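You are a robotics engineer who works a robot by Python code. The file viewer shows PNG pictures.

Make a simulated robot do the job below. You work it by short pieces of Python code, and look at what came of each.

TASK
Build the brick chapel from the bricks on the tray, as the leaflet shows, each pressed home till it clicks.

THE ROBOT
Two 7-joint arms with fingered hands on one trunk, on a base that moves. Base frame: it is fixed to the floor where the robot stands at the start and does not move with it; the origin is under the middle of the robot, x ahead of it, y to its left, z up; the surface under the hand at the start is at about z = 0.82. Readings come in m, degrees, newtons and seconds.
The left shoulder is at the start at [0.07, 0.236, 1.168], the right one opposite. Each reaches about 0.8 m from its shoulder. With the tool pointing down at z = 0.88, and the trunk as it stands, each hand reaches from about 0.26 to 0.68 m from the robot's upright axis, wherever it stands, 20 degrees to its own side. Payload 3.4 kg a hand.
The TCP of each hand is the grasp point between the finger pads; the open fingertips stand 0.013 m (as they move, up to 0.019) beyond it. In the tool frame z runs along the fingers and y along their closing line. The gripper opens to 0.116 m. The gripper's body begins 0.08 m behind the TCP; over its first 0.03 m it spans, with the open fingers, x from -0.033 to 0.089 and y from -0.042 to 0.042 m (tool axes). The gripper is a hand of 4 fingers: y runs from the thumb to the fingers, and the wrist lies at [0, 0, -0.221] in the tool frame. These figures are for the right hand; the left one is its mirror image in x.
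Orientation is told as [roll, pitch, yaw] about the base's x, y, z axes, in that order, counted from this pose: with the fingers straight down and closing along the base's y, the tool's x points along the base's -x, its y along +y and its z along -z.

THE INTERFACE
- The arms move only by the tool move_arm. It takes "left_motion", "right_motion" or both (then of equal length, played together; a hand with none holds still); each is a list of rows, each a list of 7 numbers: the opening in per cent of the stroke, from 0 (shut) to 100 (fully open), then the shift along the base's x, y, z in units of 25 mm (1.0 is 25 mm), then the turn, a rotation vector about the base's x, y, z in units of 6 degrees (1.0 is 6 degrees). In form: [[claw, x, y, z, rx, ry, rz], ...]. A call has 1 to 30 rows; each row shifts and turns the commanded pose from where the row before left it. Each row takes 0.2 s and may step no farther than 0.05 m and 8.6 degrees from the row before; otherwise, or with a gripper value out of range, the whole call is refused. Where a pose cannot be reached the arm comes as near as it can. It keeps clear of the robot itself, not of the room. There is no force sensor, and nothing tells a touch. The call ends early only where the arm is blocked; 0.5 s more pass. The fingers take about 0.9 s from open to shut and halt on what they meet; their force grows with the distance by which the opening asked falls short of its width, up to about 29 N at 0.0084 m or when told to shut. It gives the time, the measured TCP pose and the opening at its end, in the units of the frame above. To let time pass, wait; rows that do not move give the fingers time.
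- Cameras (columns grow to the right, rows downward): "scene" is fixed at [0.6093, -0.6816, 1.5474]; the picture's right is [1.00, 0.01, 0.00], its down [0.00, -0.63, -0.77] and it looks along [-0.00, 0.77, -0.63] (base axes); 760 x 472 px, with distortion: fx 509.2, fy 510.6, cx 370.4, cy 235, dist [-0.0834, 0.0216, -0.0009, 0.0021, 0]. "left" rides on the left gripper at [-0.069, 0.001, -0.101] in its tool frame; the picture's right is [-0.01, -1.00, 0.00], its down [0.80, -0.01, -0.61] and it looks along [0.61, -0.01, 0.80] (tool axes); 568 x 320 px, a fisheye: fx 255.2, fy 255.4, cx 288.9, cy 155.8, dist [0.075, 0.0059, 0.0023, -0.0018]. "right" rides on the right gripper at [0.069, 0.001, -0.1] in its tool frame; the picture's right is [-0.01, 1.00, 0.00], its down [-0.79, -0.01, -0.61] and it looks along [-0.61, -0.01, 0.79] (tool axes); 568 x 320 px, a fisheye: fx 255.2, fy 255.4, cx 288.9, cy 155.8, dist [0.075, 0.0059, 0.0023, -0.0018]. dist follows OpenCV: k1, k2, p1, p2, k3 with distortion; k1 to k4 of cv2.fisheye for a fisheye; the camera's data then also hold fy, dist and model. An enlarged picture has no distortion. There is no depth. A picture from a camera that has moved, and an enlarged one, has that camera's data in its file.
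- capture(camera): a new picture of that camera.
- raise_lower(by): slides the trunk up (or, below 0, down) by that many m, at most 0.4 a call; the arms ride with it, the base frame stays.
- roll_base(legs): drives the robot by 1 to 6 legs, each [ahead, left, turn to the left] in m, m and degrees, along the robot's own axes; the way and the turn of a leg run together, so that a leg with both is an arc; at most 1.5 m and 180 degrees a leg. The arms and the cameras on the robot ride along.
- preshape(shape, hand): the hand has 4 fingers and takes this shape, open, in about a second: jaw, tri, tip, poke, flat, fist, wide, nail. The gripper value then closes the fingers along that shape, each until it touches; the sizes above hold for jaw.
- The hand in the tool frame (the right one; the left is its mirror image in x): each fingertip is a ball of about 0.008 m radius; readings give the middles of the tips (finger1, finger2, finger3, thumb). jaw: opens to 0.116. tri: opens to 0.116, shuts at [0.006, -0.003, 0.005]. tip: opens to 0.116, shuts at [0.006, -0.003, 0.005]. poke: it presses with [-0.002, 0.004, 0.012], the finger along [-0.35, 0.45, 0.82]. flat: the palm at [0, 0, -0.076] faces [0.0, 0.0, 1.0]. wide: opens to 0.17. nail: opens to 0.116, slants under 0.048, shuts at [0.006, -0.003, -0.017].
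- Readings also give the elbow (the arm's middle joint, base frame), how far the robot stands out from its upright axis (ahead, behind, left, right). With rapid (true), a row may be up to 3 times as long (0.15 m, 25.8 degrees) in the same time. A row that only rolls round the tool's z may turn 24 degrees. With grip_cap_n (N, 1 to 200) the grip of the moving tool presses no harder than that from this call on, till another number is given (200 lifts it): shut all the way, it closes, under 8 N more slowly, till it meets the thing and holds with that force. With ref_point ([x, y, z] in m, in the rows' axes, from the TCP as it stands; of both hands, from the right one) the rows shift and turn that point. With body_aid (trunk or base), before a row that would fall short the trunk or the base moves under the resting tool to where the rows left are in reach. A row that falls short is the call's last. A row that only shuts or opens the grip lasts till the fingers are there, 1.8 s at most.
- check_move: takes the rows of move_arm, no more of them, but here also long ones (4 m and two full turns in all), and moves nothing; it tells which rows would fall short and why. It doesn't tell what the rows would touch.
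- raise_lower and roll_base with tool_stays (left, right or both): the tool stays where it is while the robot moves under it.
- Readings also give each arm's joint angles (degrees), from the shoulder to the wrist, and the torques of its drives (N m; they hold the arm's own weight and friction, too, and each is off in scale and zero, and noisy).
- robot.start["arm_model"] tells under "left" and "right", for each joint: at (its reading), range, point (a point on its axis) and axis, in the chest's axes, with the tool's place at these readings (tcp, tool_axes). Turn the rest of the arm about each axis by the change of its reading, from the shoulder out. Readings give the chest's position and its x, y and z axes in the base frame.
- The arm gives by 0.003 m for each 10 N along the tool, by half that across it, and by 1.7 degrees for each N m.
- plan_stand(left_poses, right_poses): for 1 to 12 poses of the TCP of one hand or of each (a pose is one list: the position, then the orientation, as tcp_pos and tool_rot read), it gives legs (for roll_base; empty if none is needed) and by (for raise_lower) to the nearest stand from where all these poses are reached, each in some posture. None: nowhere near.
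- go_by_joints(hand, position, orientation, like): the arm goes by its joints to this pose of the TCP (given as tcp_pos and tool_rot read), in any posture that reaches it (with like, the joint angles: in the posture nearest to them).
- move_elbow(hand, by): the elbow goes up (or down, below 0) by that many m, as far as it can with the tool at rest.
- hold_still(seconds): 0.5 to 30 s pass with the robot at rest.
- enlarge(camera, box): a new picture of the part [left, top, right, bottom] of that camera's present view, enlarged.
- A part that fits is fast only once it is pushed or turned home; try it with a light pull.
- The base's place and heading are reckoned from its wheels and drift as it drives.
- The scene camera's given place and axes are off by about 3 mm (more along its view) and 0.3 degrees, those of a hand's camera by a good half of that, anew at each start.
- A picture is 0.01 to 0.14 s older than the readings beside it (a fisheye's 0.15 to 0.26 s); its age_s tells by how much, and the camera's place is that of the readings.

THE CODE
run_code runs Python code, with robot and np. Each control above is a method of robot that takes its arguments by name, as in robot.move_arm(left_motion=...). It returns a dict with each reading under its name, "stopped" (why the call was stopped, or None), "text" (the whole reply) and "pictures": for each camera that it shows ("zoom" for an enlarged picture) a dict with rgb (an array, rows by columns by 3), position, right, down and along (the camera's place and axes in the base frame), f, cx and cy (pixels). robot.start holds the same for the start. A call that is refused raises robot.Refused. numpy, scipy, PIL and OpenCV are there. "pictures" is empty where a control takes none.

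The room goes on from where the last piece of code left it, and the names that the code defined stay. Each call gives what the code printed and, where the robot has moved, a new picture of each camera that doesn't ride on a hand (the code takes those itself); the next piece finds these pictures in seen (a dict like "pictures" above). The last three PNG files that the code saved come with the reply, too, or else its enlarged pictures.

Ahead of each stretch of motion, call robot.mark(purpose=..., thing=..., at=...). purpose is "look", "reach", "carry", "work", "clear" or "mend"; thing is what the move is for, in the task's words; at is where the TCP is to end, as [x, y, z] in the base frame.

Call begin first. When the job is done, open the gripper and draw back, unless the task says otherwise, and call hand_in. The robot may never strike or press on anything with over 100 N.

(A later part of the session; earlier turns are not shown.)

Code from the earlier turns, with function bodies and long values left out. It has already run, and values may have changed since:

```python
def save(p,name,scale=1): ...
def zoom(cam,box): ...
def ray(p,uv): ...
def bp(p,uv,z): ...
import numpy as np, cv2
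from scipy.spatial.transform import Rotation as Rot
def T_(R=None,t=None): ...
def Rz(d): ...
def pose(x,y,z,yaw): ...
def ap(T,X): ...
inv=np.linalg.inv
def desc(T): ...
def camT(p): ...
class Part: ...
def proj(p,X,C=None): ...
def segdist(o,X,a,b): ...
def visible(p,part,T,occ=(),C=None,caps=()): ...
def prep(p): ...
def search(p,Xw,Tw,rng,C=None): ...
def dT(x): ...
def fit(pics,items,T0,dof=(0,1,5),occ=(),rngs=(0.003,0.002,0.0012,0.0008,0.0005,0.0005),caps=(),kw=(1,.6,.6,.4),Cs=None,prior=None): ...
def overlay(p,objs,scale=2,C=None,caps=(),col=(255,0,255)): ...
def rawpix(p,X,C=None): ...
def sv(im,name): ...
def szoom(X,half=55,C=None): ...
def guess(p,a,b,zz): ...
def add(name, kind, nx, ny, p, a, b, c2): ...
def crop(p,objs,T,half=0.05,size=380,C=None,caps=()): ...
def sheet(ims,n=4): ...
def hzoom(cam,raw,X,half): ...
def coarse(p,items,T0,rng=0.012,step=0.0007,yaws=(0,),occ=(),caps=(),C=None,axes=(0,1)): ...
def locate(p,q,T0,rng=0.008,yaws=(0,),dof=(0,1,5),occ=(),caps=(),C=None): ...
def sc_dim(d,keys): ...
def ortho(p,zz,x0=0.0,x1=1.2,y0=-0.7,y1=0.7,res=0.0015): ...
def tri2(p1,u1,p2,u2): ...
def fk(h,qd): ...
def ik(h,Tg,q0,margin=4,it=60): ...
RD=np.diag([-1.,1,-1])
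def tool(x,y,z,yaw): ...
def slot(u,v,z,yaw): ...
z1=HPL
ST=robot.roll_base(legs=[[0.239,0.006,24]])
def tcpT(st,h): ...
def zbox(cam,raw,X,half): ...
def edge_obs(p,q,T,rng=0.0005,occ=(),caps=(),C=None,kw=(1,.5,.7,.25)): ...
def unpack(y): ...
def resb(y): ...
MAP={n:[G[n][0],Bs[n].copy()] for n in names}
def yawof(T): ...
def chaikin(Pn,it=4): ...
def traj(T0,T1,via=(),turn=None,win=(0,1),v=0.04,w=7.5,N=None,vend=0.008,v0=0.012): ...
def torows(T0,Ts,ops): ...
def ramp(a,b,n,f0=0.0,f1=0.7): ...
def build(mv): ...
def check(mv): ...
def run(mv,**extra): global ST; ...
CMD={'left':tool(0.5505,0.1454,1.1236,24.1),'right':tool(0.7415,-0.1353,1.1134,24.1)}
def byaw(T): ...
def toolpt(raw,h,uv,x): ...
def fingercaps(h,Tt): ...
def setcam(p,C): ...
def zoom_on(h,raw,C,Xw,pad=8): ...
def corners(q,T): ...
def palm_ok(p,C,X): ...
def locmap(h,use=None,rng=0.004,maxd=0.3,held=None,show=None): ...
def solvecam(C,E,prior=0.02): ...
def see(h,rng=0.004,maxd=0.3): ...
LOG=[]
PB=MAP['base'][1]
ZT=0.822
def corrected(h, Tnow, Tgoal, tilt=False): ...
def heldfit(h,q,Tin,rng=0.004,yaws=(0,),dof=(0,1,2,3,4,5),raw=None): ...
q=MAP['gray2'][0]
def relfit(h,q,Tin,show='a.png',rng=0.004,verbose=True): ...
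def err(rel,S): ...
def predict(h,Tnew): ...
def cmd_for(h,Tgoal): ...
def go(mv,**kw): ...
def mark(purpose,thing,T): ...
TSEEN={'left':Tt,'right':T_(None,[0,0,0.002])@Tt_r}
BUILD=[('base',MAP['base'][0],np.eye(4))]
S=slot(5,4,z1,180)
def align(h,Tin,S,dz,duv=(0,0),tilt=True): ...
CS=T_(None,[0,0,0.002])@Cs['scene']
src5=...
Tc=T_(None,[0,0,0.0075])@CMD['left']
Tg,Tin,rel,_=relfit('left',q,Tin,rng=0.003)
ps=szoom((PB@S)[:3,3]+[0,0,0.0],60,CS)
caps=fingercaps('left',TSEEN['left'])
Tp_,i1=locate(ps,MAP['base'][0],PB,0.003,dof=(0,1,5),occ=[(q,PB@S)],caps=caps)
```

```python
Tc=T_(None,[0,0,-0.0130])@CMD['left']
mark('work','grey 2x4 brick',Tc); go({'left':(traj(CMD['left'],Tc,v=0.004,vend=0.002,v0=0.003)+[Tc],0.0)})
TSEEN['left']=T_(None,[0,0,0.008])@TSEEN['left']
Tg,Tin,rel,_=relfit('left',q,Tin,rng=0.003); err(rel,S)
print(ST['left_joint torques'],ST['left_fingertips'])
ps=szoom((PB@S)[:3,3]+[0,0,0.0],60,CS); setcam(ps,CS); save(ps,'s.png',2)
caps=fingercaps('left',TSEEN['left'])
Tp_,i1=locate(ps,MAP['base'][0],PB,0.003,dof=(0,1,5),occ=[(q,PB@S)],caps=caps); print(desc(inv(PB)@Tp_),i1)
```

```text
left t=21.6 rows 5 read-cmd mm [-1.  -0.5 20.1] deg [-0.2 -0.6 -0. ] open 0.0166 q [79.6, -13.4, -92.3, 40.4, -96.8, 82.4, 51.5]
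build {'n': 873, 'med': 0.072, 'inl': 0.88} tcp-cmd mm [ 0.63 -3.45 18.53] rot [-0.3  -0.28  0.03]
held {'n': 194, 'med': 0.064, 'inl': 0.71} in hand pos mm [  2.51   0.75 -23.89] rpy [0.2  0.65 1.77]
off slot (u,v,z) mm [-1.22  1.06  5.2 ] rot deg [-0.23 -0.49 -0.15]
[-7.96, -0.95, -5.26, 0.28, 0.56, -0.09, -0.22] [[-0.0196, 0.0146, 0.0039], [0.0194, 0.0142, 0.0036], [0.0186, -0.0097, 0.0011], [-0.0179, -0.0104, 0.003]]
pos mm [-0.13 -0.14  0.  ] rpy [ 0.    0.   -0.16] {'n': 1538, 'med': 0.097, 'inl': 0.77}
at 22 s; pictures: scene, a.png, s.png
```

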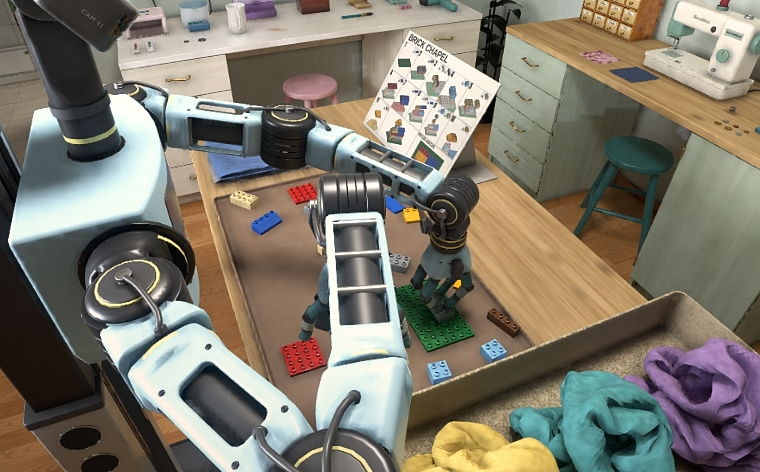

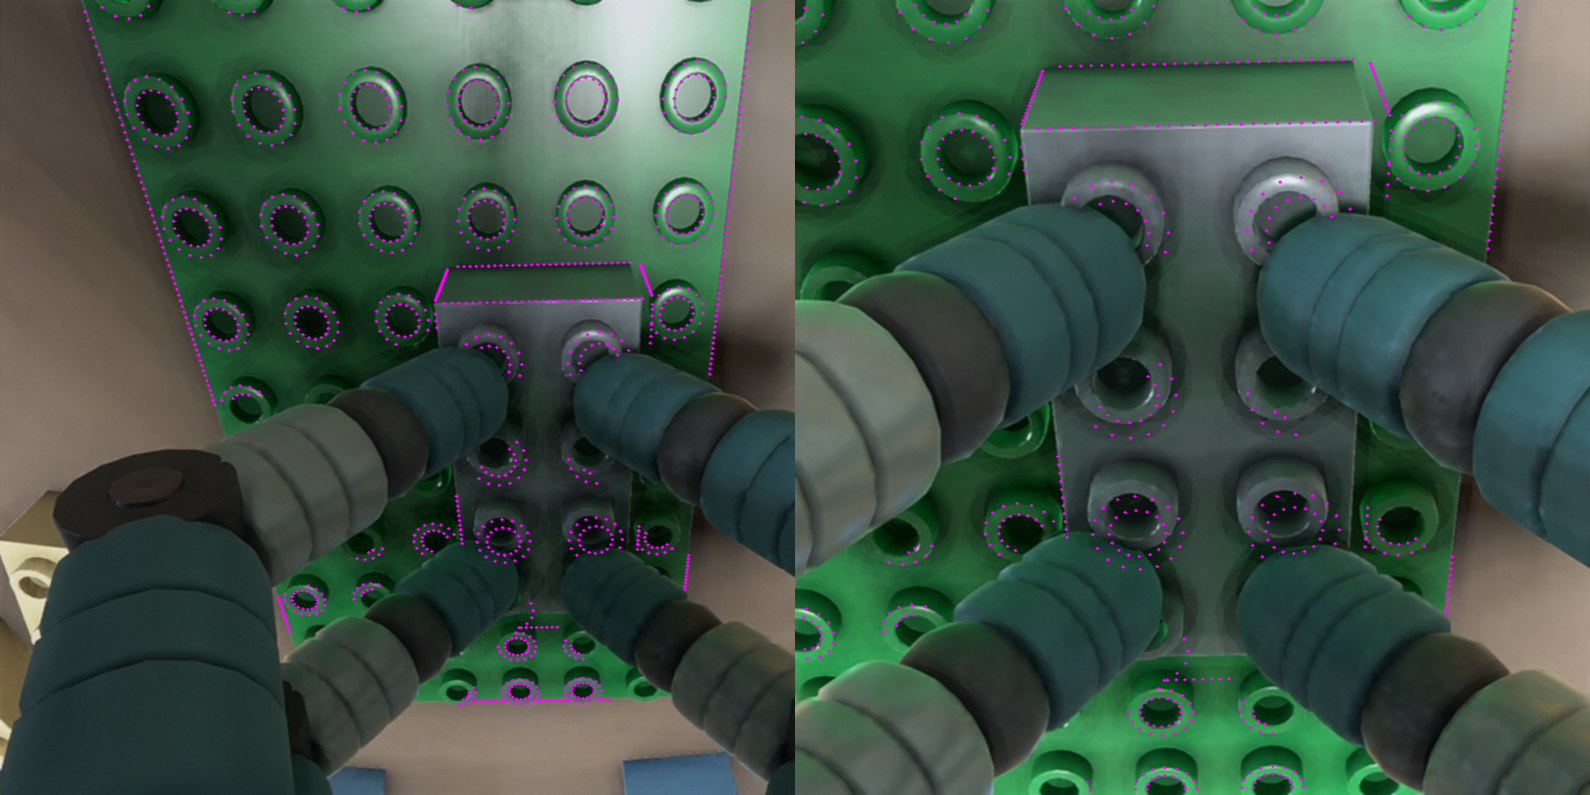

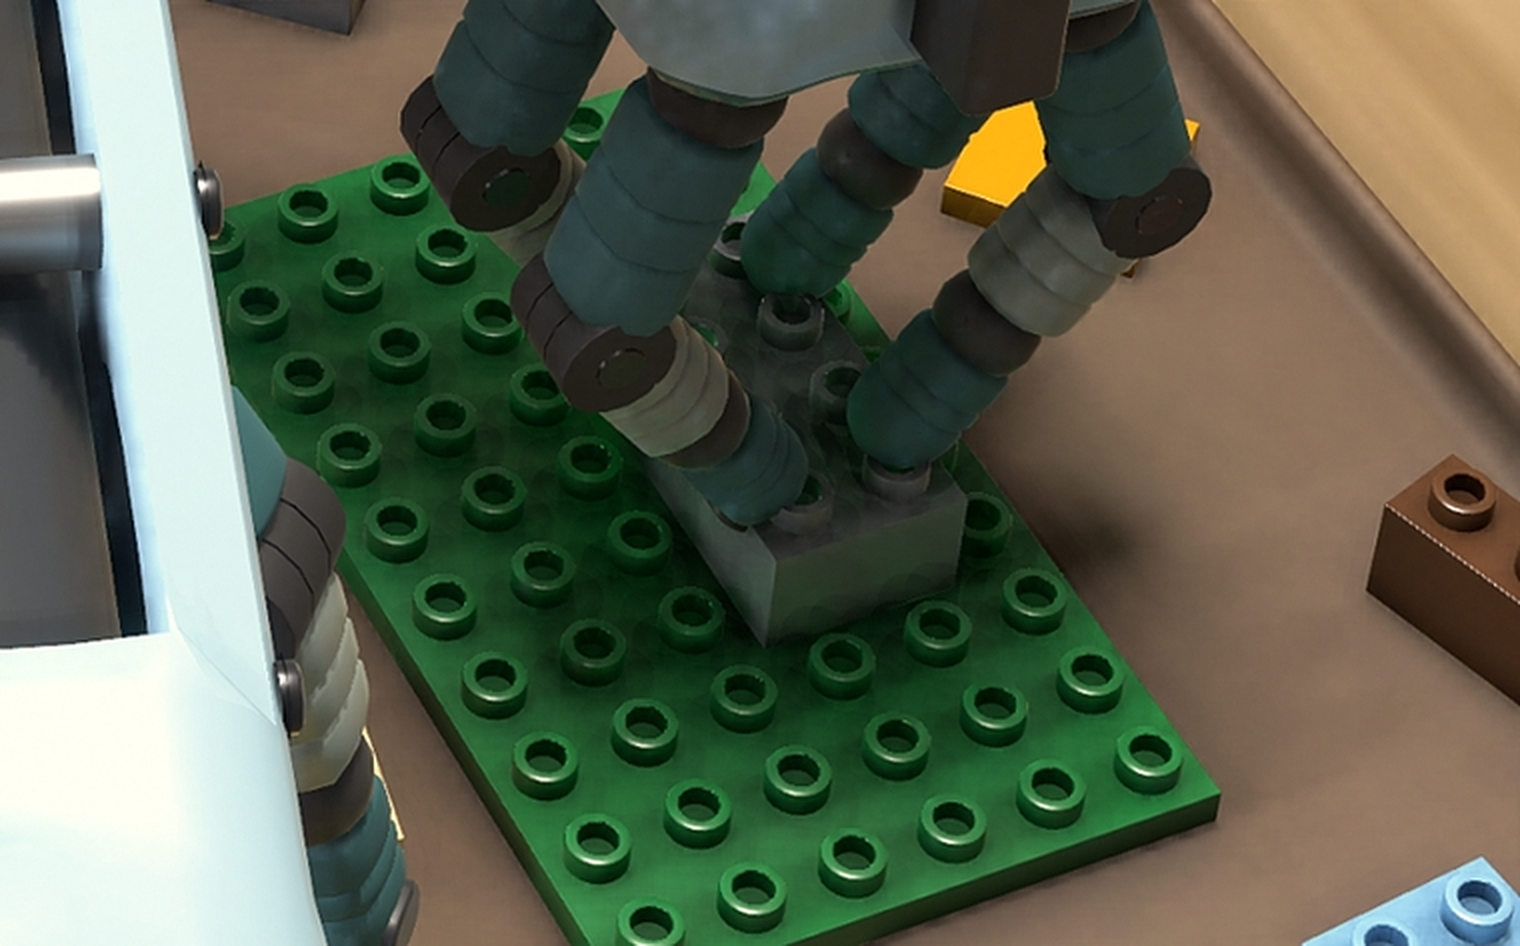

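```python
for dz in (0,0.001,0.002,0.003,0.004):
    Tb_,i2=locate(ps,q,Tp_@T_(None,[0,0,dz])@S,0.004,dof=(0,1,5),caps=caps); print(i2,end=' '); err(inv(Tp_)@Tb_,S)
for dz in (0,0.003):
    T1,info,p=heldfit('left',q,Tg@T_(None,[0,0,dz])@S,rng=0.0015); print(info,end=' '); err(inv(Tg)@T1,S)
sv(overlay(p,[(q,T1)],2,caps=fingercaps('left',np.eye(4))),'a.png')
print(ST['text'])
```

```text
{'n': 167, 'med': 0.069, 'inl': 0.83} off slot (u,v,z) mm [-0.37  0.15 -0.  ] rot deg [0.   0.   0.14]
{'n': 170, 'med': 0.082, 'inl': 0.8} off slot (u,v,z) mm [ 0.37 -0.39  1.  ] rot deg [0.  0.  0.2]
{'n': 179, 'med': 0.094, 'inl': 0.8} off slot (u,v,z) mm [ 1.11 -0.93  2.  ] rot deg [0.   0.   0.23]
{'n': 182, 'med': 0.112, 'inl': 0.73} off slot (u,v,z) mm [ 1.85 -1.49  3.  ] rot deg [0.   0.   0.31]
{'n': 194, 'med': 0.125, 'inl': 0.66} off slot (u,v,z) mm [ 2.62 -2.05  4.  ] rot deg [0.   0.   0.37]
{'n': 211, 'med': 0.047, 'inl': 0.92} off slot (u,v,z) mm [ 0.48  0.06 -0.56] rot deg [-0.36 -0.21 -0.21]
{'n': 213, 'med': 0.048, 'inl': 0.93} off slot (u,v,z) mm [ 0.5   0.07 -0.55] rot deg [-0.38 -0.22 -0.2 ]
time: 21.6
left_tcp_pos: [0.7462, -0.0334, 0.8591]
left_tool_rot: [-0.3, -0.1, 111.0]
left_opening: 0.0166
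left_shape: jaw
left_fingertips: [[-0.0196, 0.0146, 0.0039], [0.0194, 0.0142, 0.0036], [0.0186, -0.0097, 0.0011], [-0.0179, -0.0104, 0.003]]
left_joint angles: [79.6, -13.4, -92.3, 40.4, -96.8, 82.4, 51.5]
left_joint torques: [-7.96, -0.95, -5.26, 0.28, 0.56, -0.09, -0.22]
left_elbow: [0.4751, 0.0947, 1.1223]
right_tcp_pos: [0.5944, -0.2417, 1.0009]
right_tool_rot: [-0.1, 0.1, 69.8]
right_opening: 0.116
right_shape: jaw
right_fingertips: [[0.0186, 0.0658, 0.0047], [-0.0187, 0.0658, 0.0054], [-0.0185, -0.0661, 0.0053], [0.0194, -0.0656, 0.0047]]
right_joint angles: [92.4, 71.8, -79.7, 142.9, -79.3, 97.2, 116.1]
right_joint torques: [7.39, 0.64, 5.39, -1.54, -0.09, 0.04, -0.09]
right_elbow: [0.601, -0.5386, 1.1796]
left joints allow a turn about the tool's z of: [220.0, -120.0]
trunk travel left (down, up): [-0.675, 0.265]
robot x, y, heading: [0.2356, -0.1687, 24.2]
stands out: [0.575, 0.263, 0.299, 0.548]
chest position: [0.234, -0.171, 1.1696]
chest axes: [[0.9132, 0.4074, 0.0029], [-0.4074, 0.9132, 0.0001], [-0.0026, -0.0013, 1.0]]
at 22 s; pictures: a.png
```

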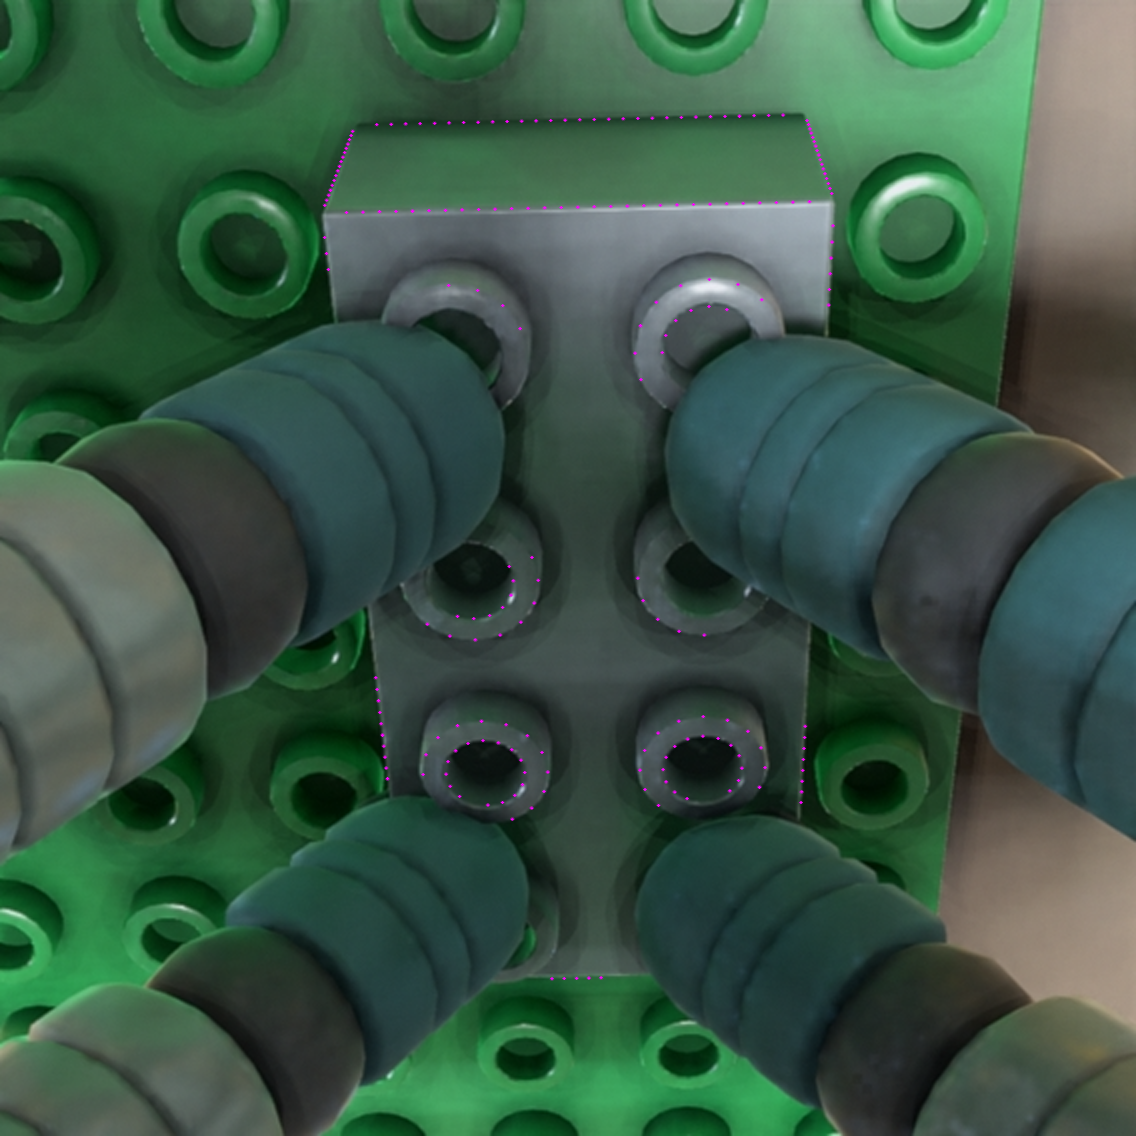

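```python
BUILD.append(('gray2',q,S)); MAP['gray2']=[q,PB@S]
TSEEN['left']=T_(None,[0,0,-0.019])@TSEEN['left']
Tb=MAP['gray3'][1]
Th=tool(Tb[0,3],Tb[1,3],ZT+0.075,byaw(Tb)+90)
a=CMD['left'][:3,3]
T1=T_(None,[0,0,0.026])@CMD['left']
t1=traj(CMD['left'],T1,v=0.013,vend=0.013,v0=0.012)
t2=traj(T1,Th,via=[np.r_[a[:2],0.925],np.r_[Th[:2,3],0.925]],win=(0.1,0.9),v0=0.015)
ops=[0.0]*len(t1)+ramp(0.02,0.116,len(t2),0.05,0.8)
mv={'left':(t1+t2,ops)}; c=check(mv); print(c)
if c.startswith('every'):
    mark('clear','grey 2x4 brick',Th); go(mv)
    mark('reach','second grey 2x4 brick',Th)
    ST=robot.preshape(shape='tri',hand='left'); print(ST['left_fingertips'],ST['left_opening'])
    raw=robot.capture(camera='left')['pictures']['left']; save(raw,'l.png',2)
    ps=szoom((PB@S)[:3,3]+[0,0,0.0],60,CS); setcam(ps,CS); save(ps,'s.png',2)
    Tp_,i1=locate(ps,MAP['base'][0],PB,0.003,dof=(0,1,5),occ=[(q,PB@S)]); print(desc(inv(PB)@Tp_),i1)
    for dz in (0,0.001):
        Tb_,i2=locate(ps,q,Tp_@T_(None,[0,0,dz])@S,0.003,dof=(0,1,5)); print(i2,end=' '); err(inv(Tp_)@Tb_,S)
```

```text
every row is in reach (17 rows)
left t=25.5 rows 17 read-cmd mm [-1.3  0.8  3. ] deg [-0.4  0.2  0.3] open 0.116 q [81.1, 72.4, -88.9, 117.5, -95.6, 84.6, -4.0]
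[[-0.019, 0.0674, 0.0054], [0.0191, 0.0659, 0.0056], [0.019, -0.0653, 0.0052], [-0.0179, -0.0666, 0.0046]] 0.116
pos mm [2.41 2.78 0.  ] rpy [0.   0.   0.57] {'n': 1215, 'med': 0.293, 'inl': 0.37}
{'n': 386, 'med': 0.296, 'inl': 0.38} off slot (u,v,z) mm [-1.13  3.75 -0.  ] rot deg [ 0.    0.   -0.31]
{'n': 452, 'med': 0.255, 'inl': 0.39} off slot (u,v,z) mm [-0.44  4.25  1.  ] rot deg [ 0.   0.  -0.6]
at 26 s; pictures: scene, l.png, s.png
```

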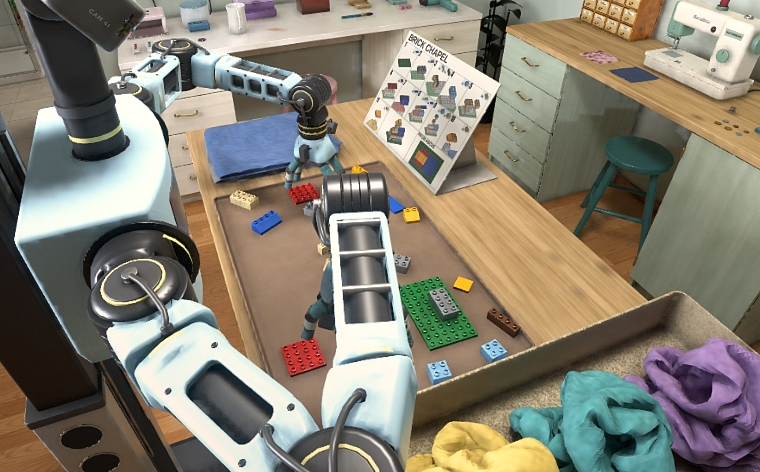

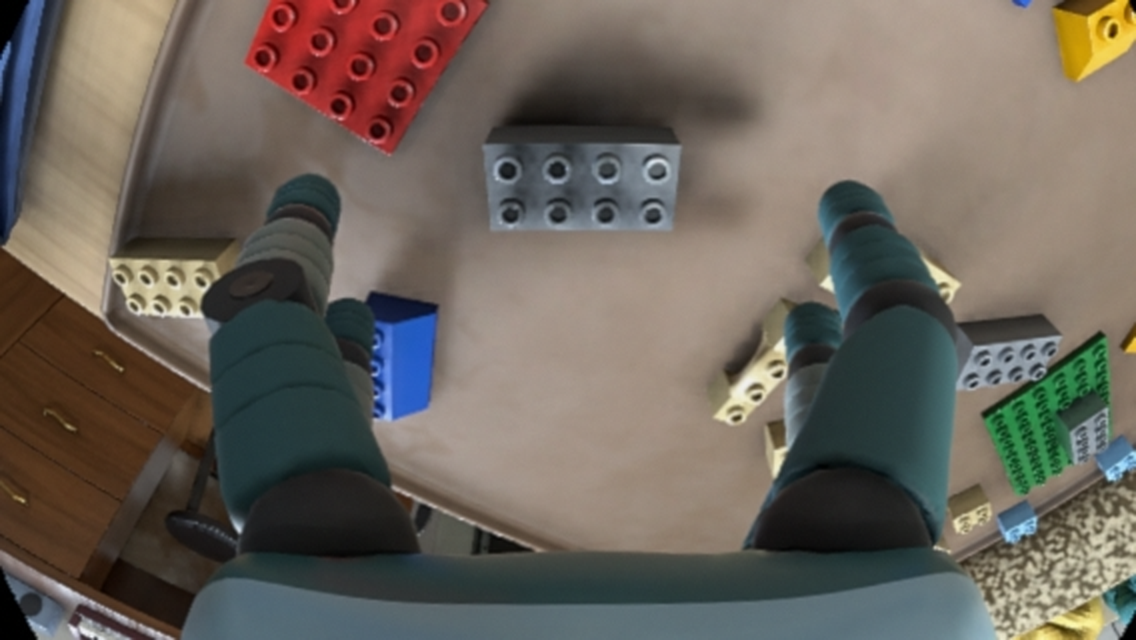

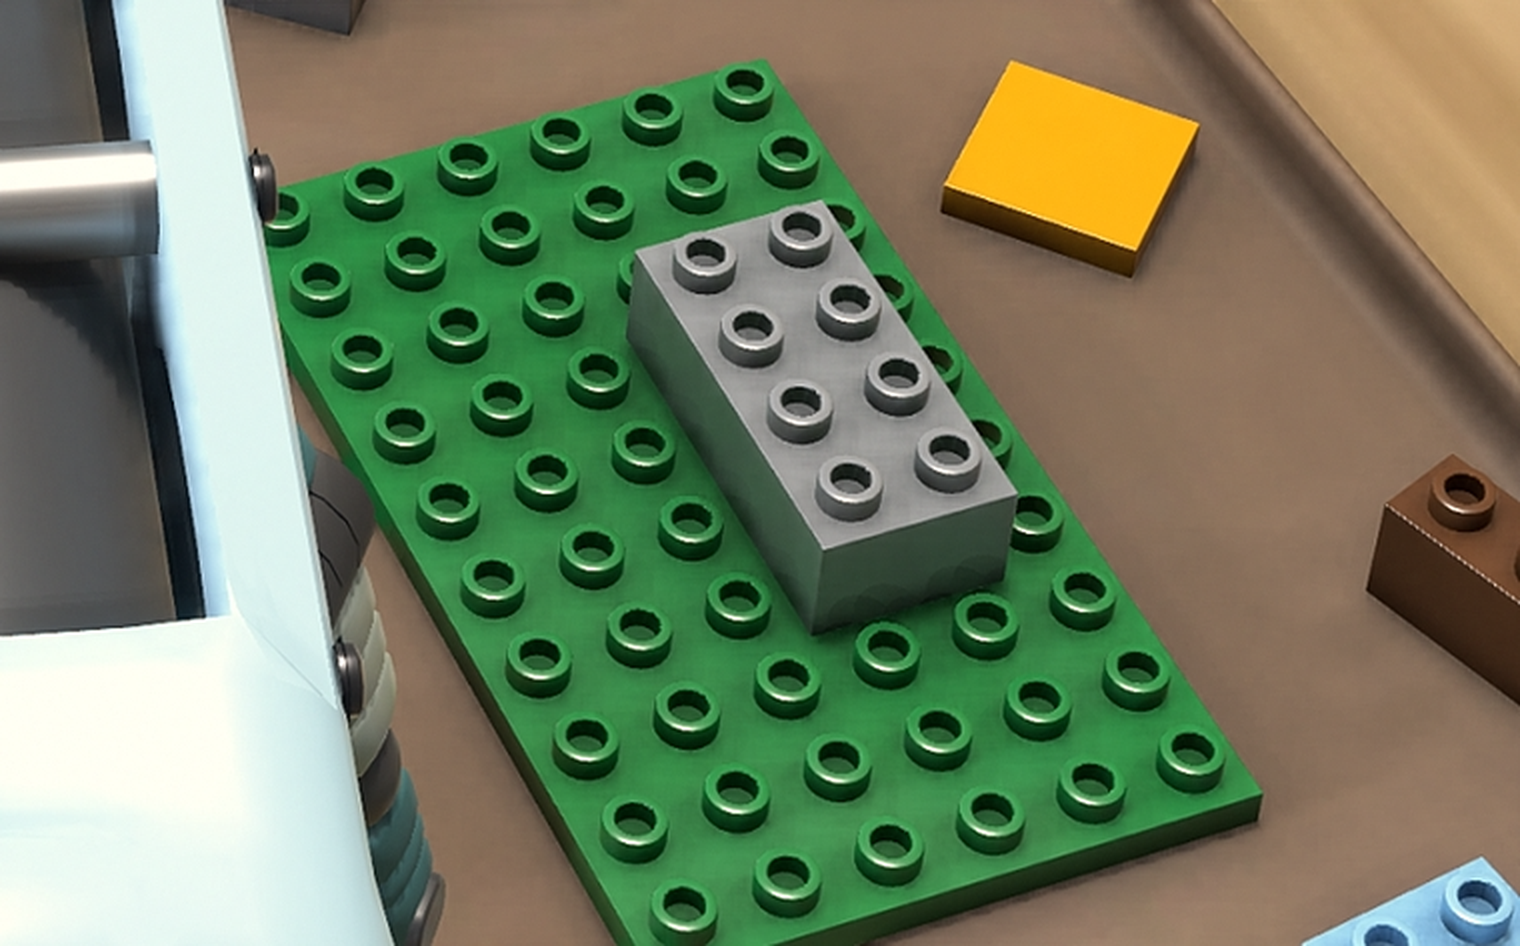

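```python
def scenefit(new=None,rng=0.003,caps=(),half=60,show='s.png'):
    global PB
    ps=szoom(PB[:3,3]+[0,0,0.02],half,CS); setcam(ps,CS)
    items=[(qq,S_) for n,qq,S_ in BUILD if n!=new]
    occ=[(qq,PB@S_) for n,qq,S_ in BUILD if n==new]
    Tp_,i1=locate(ps,items,PB,rng,yaws=(-1.5,0,1.5),dof=(0,1,5),occ=occ,caps=caps); print('plate moved',desc(inv(PB)@Tp_),i1)
    if new:
        n,qq,S_=[b for b in BUILD if b[0]==new][0]
        oc=[(a,Tp_@b) for a,b in items]
        Tb_,i2=fit([ps],[(qq,np.eye(4))],Tp_@S_,dof=(2,),occ=oc,caps=caps,rngs=(0.002,0.0015,0.001,0.0007,0.0005,0.0005)); print(i2,end=' z only: '); err(inv(Tp_)@Tb_,S_)
        Tb_,i2=fit([ps],[(qq,np.eye(4))],Tb_,dof=(2,3,4),occ=oc,caps=caps,rngs=(0.001,0.0007,0.0005,0.0005)); print(i2,end=' tilt: '); err(inv(Tp_)@Tb_,S_)
    if show: sv(overlay(ps,[(qq,Tp_@S_) for n,qq,S_ in BUILD],2),show)
    return Tp_,i1
def setPB(T):
    global PB
    PB=T
    for n,qq,S_ in BUILD: MAP[n]=[qq,PB@S_]
Tp_,i1=scenefit('gray2',0.008)
if i1['inl']>0.65: setPB(Tp_)
Tt,pics,items,C2,raw=see('left'); TSEEN['left']=Tt
```

```text
plate moved pos mm [0.22 8.52 0.  ] rpy [ 0.    0.   -2.42] {'n': 2020, 'med': 0.121, 'inl': 0.72}
{'n': 571, 'med': 0.092, 'inl': 0.85} z only: off slot (u,v,z) mm [-0.    0.    0.19] rot deg [0. 0. 0.]
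{'n': 572, 'med': 0.088, 'inl': 0.88} tilt: off slot (u,v,z) mm [-0.   -0.    0.19] rot deg [-0.13  0.11  0.  ]
seen ['arch', 'gray3', 'red2', 'bs2', 'tan4'] med px 0.36 tcp-cmd mm [-0.6   0.94  1.84] rot [-0.4   0.13 -0.2 ]
at 26 s; pictures: s.png
```

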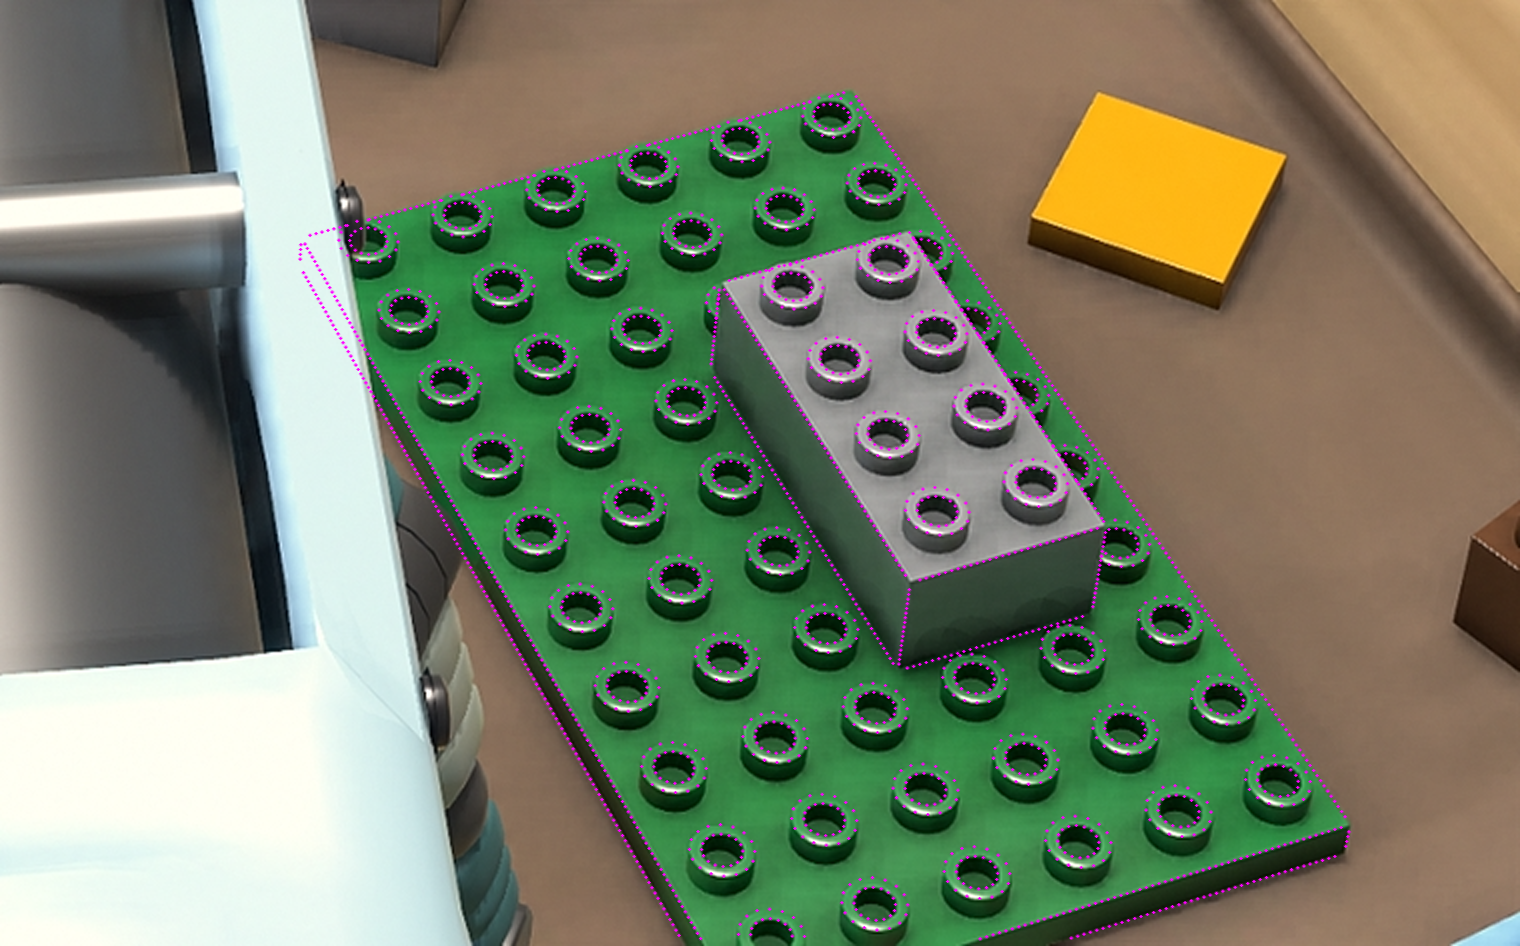

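```python
Tb=MAP['gray3'][1]
Tc=corrected('left',Tt,tool(Tb[0,3],Tb[1,3],ZT+0.045,byaw(Tb)+90))
tl=traj(CMD['left'],Tc,N=3)
mark('reach','second grey 2x4 brick',Tc); go({'left':(tl,ramp(0.116,0.080,len(tl),0,1))})
print(ST['left_fingertips'])
raw=robot.capture(camera='left')['pictures']['left']; save(raw,'l.png',2)
```

```text
left t=28.5 rows 3 read-cmd mm [ 0.1 -1.7  1.3] deg [-0.3  0.3  0.1] open 0.0811 q [77.4, 70.7, -90.7, 115.7, -99.0, 80.5, -3.6]
[[-0.0192, 0.0486, 0.0057], [0.0191, 0.0485, 0.0052], [0.019, -0.0488, 0.0054], [-0.0192, -0.0483, 0.0044]]
at 28 s; pictures: scene, l.png
```

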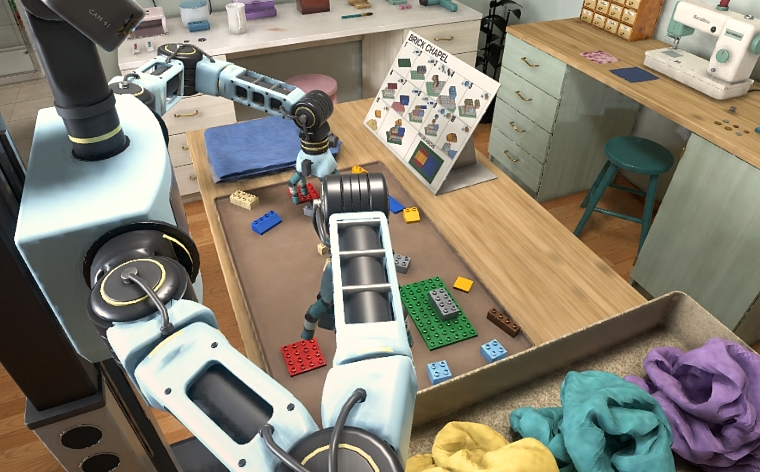

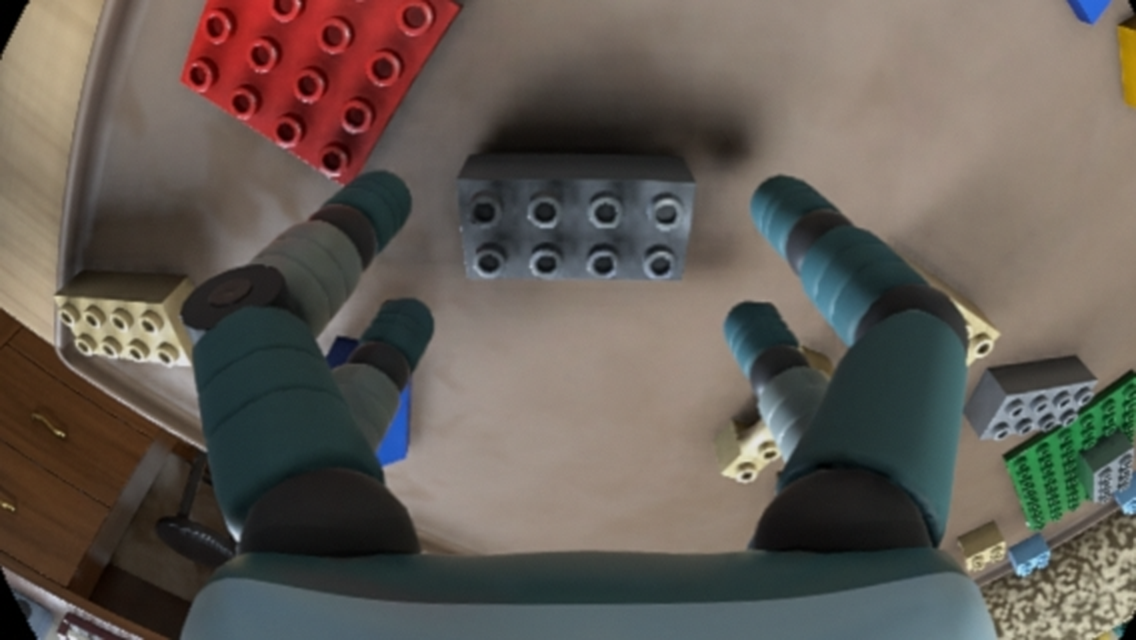

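```python
def fpts(opening):
    y=opening/2+0.008; out=[]
    for x in(-0.019,0.019):
        for s in(-1,1):
            t=np.array([x,s*y,0.005]);d=np.array([x,s*(y+0.012*(0.066-y)/0.04),-0.011]);k=np.array([x,s*(0.046+0.2*y),-0.036])
            out+=[(t,0.008),((t+d)/2,0.009),(d,0.009),((d+k)/2,0.010),(k,0.012)]
    return out
def clearance(Tt,opening,skip=(),parts=None):
    res=[]
    for n,(qq,T) in (parts or MAP).items():
        if n in skip: continue
        m=9
        for c,r_ in fpts(opening):
            l_=ap(inv(T)@Tt,c); top=qq.h+(0.004 if len(qq.studs) else 0)
            d=np.array([abs(l_[0])-qq.a,abs(l_[1])-qq.b,max(l_[2]-top,-l_[2])])
            m=min(m,np.linalg.norm(np.maximum(d,0))+min(d.max(),0)-r_)
        res.append((round(m*1000,1),n))
    return sorted(res)[:3]
def grasp_pose(n,yaw,px,hc,loc=(0,0)):
    """TCP so that the tips of the pair at tool x=px meet point loc of the part, hc above its bottom"""
    T=MAP[n][1]; c=ap(T,[loc[0],loc[1],hc]); R=Rz(yaw)@RD
    return T_(R,c-R@np.array([px,0,0.005]))
Tt,pics,items,C2,raw=see('left'); TSEEN['left']=Tt
q=MAP['gray3'][0]; Tb=MAP['gray3'][1]
Tg_=grasp_pose('gray3',byaw(Tb)+90,-0.019,0.0120); print(clearance(Tg_,0.08,['gray3']))
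Tc=corrected('left',Tt,Tg_)
tl=traj(CMD['left'],Tc,via=[Tc[:3,3]+[0,0,0.022]],vend=0.005,v=0.015)
mark('reach','second grey 2x4 brick',Tc)
go({'left':(tl+[Tc,Tc],[0.08]*(len(tl)+1)+[0.059])},grip_cap_n=8)
print(ST['left_fingertips'],ST['left_joint torques'])
raw=robot.capture(camera='left')['pictures']['left']; save(raw,'l.png',2)
Tin,info,p=heldfit('left',q,inv(Tg_)@Tb,raw=raw); print(desc(inv(T_(RD))@Tin),info)
sv(overlay(p,[(q,Tin)],2,caps=fingercaps('left',np.eye(4))),'a.png')
```

```text
seen ['gray3', 'red2'] med px 0.31 tcp-cmd mm [ 0.16 -0.42  0.29] rot [-0.51  0.22  0.14]
[(np.float64(12.9), 'red2'), (np.float64(18.0), 'bs2'), (np.float64(32.4), 'arch')]
left t=31.2 rows 5 read-cmd mm [-0.2 -1.3  4.3] deg [-0.1  0.2 -0.2] open 0.0514 q [74.3, 70.5, -92.3, 117.8, -102.7, 77.5, -1.0]
[[-0.0187, 0.0351, 0.0046], [0.0188, 0.0274, 0.0043], [0.0187, -0.0278, 0.0047], [-0.0181, -0.0356, 0.0037]] [6.5, 2.36, 3.72, 0.77, -0.09, 0.03, -0.06]
pos mm [ 18.42  -0.74 -19.34] rpy [  0.74  -0.4  -89.91] {'n': 460, 'med': 0.074, 'inl': 0.85}
at 31 s; pictures: scene, l.png, a.png
```

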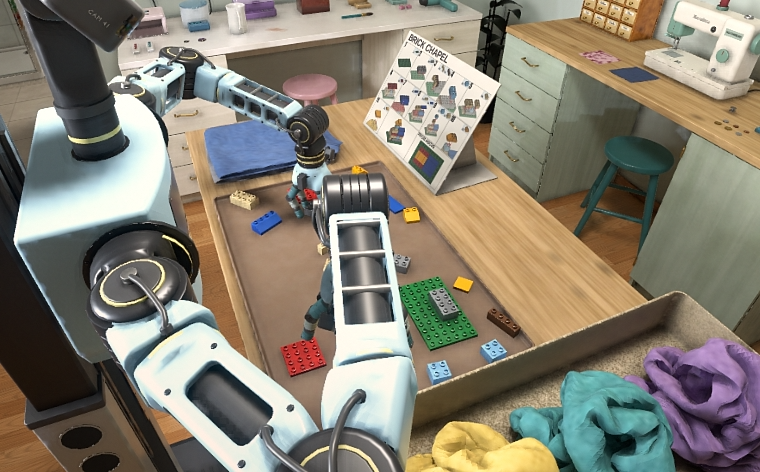

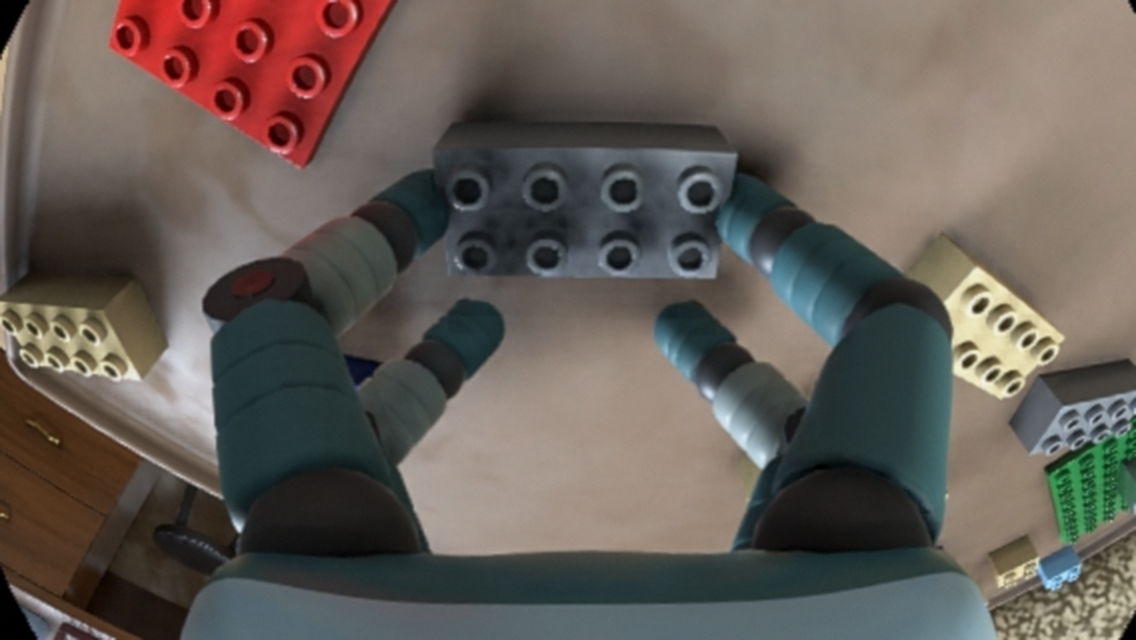

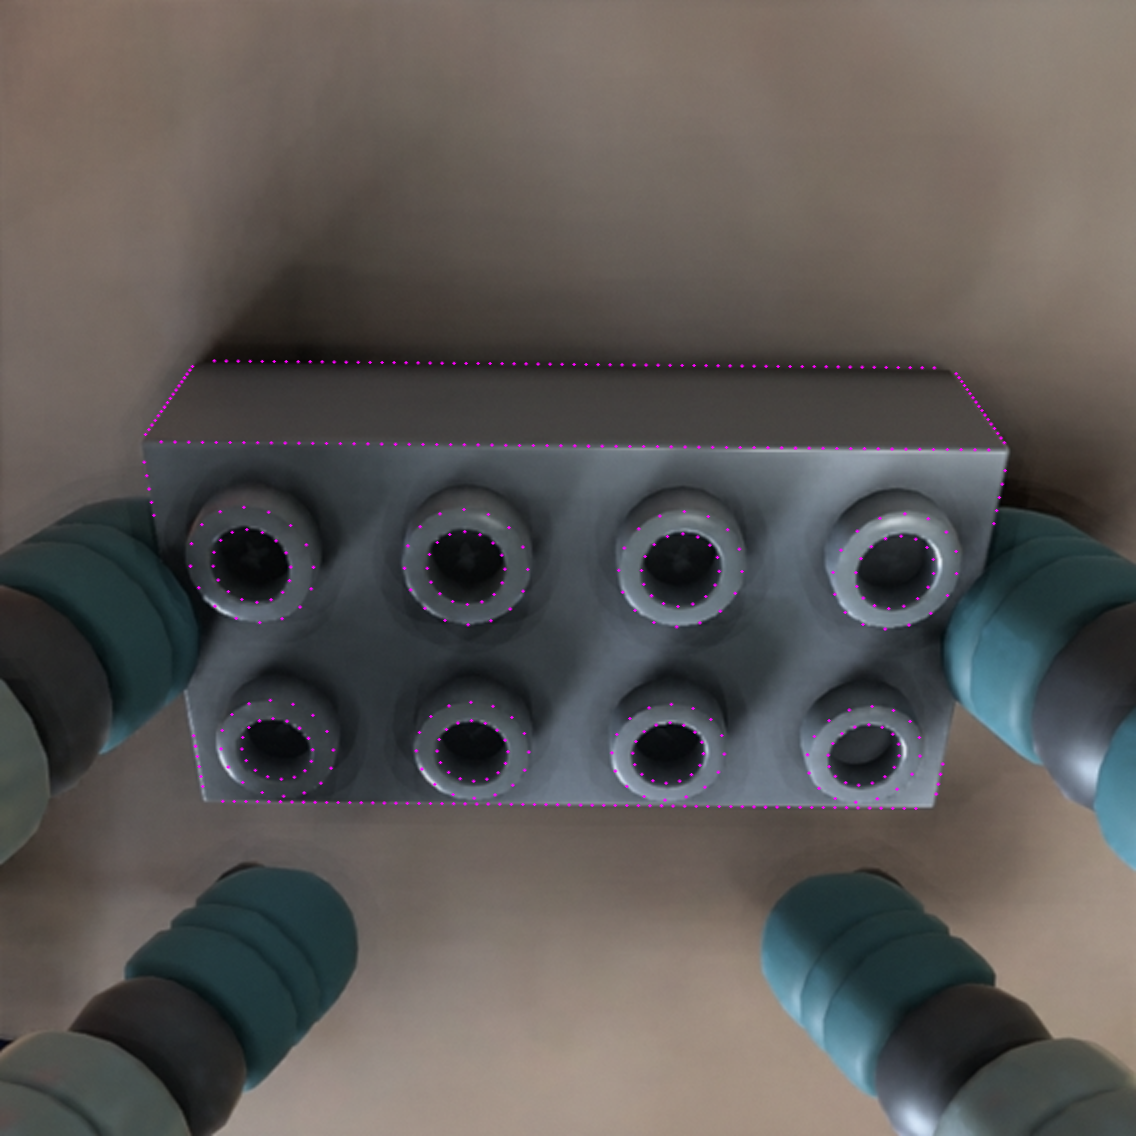

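```python
go({'left':([CMD['left']]*2,0.059)},grip_cap_n=4)
print(ST['left_fingertips'],ST['left_joint torques'])
raw=robot.capture(camera='left')['pictures']['left']
Tin,info,p=heldfit('left',q,Tin,raw=raw); print(desc(inv(T_(RD))@Tin),info)
sv(overlay(p,[(q,Tin)],2,caps=fingercaps('left',np.eye(4))),'a.png')
```

```text
left t=31.8 rows 2 read-cmd mm [-0.3 -1.2  3.9] deg [-0.1  0.2 -0.2] open 0.0527 q [74.3, 70.5, -92.3, 117.8, -102.7, 77.5, -1.0]
[[-0.0191, 0.0362, 0.0051], [0.0192, 0.0308, 0.0055], [0.0192, -0.0317, 0.0051], [-0.0172, -0.0367, 0.0037]] [6.69, 2.6, 3.93, 0.79, -0.15, 0.05, -0.1]
pos mm [ 18.84  -0.46 -18.83] rpy [ 9.600e-01  8.000e-02 -9.017e+01] {'n': 462, 'med': 0.06, 'inl': 0.9}
at 32 s; pictures: scene, a.png
```

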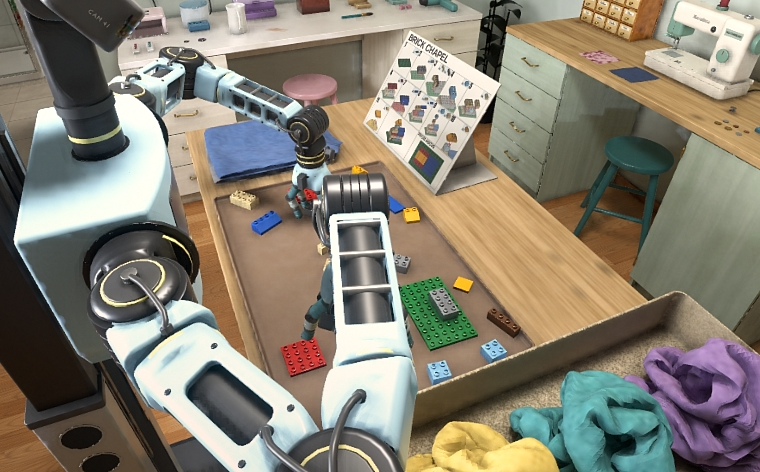

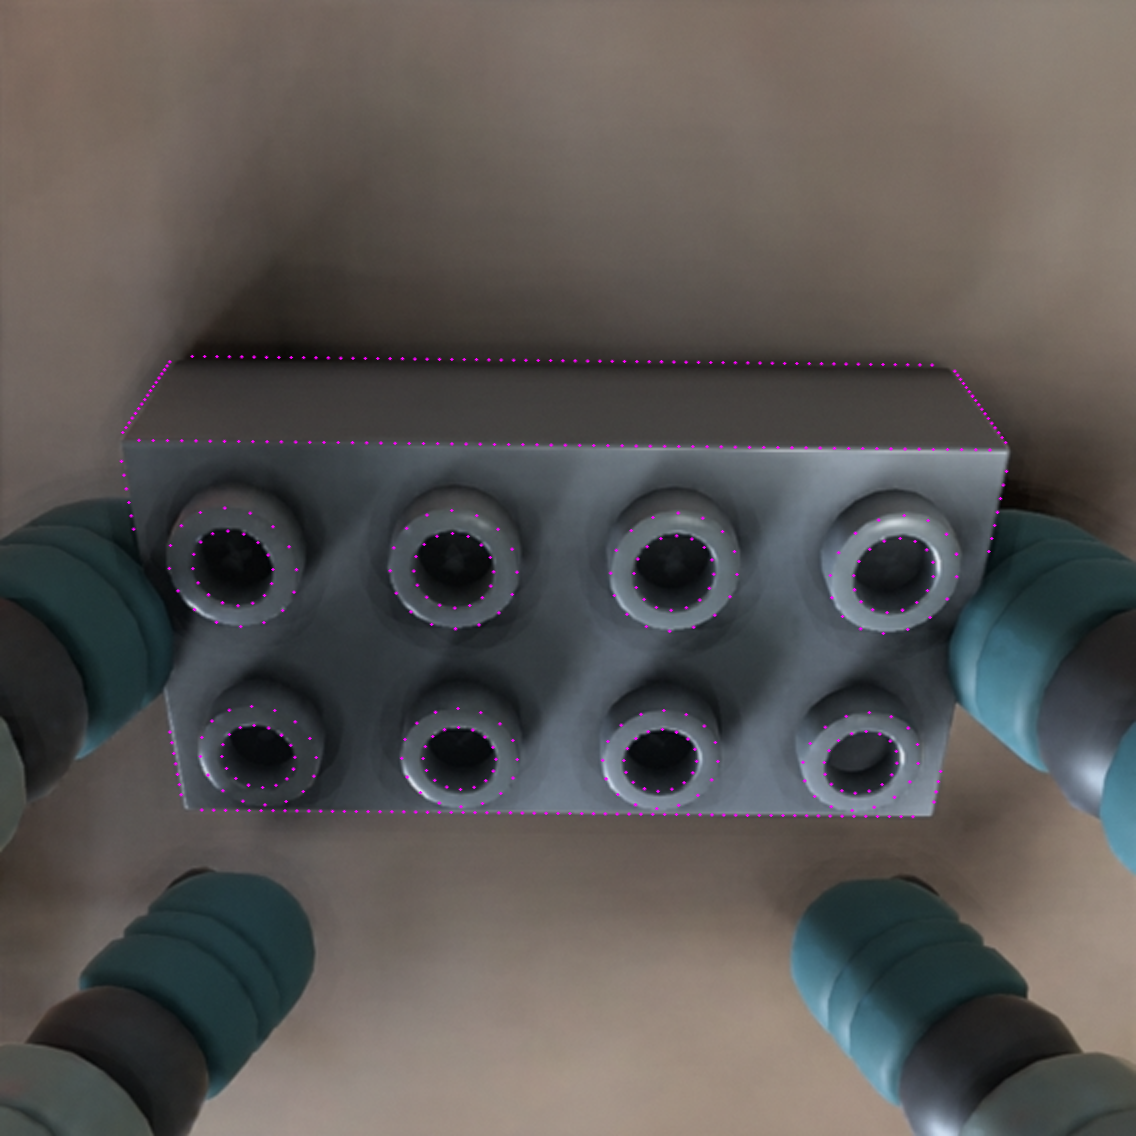

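```python
def carry_plan(h,Tin,S,dz,duv,zsafe,bias=None,turn=None,out=(0,0),N=None):
    want=PB@T_(None,[duv[0],duv[1],dz])@S
    yw=yawof(want@inv(Tin)); R=Rz(yw)@RD
    pos=want[:3,3]-R@Tin[:3,3]
    b=BIAS[h] if bias is None else np.array(bias)
    Tc=T_(R,pos-b); a=CMD[h][:3,3]; e=Tc[:3,3]
    v1=np.r_[a[:2]+np.array(out),zsafe]; v2=np.r_[e[:2],zsafe]
    L1=np.linalg.norm(v1-a);L2=np.linalg.norm(v2-v1);L3=np.linalg.norm(e-v2);Lt=L1+L2+L3
    via=[np.r_[a[:2],a[2]+0.5*(zsafe-a[2])],v1,v2,np.r_[e[:2],e[2]+0.55*(zsafe-e[2])]]
    tl=traj(CMD[h],Tc,via=via,win=(0.45*L1/Lt,1-0.7*L3/Lt),vend=0.005,v0=0.008,turn=turn,N=N)
    return tl,T_(R,pos)
BIAS={'left':np.array([0.0007,-0.003,-0.0005]),'right':np.array([-0.002,-0.0004,0.0])}
S=slot(5,2,z1,0); cur='gray3'
tl,Tw=carry_plan('left',Tin,S,0.010,(0,-0.004),0.915)
mv={'left':(tl,0.059)}; c=check(mv); print(c,desc(Tw))
if c.startswith('every'):
    MAP.pop(cur); mark('carry','second grey 2x4 brick',tl[-1]); go(mv); TSEEN['left']=Tw
    Tg,Tin,rel,_=relfit('left',q,Tin); err(rel,S); print(ST['left_joint torques'],ST['left_fingertips'])
```

```text
every row is in reach (15 rows) pos mm [702.34 -52.09 857.23] rpy [-180.     0.  -159.3]
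left t=36.1 rows 15 read-cmd mm [-1.8  1.8  1.8] deg [-0.1  0.3  0.2] open 0.0523 q [80.3, -2.6, -93.3, 65.7, -97.5, 83.3, -24.1]
build {'n': 2239, 'med': 0.111, 'inl': 0.77} tcp-cmd mm [-0.91 -0.78  0.05] rot [-0.31  0.21  0.21]
held {'n': 483, 'med': 0.048, 'inl': 0.95} in hand pos mm [ 19.08  -0.15 -23.33] rpy [  0.68   0.78 -90.01]
off slot (u,v,z) mm [-2.93 -4.62  5.95] rot deg [0.37 0.57 0.37]
[13.67, -1.34, 5.27, 0.76, 0.04, -0.03, -0.11] [[-0.0193, 0.0353, 0.0058], [0.0191, 0.032, 0.005], [0.0192, -0.0317, 0.0051], [-0.0179, -0.0352, 0.0048]]
at 36 s; pictures: scene, a.png
```

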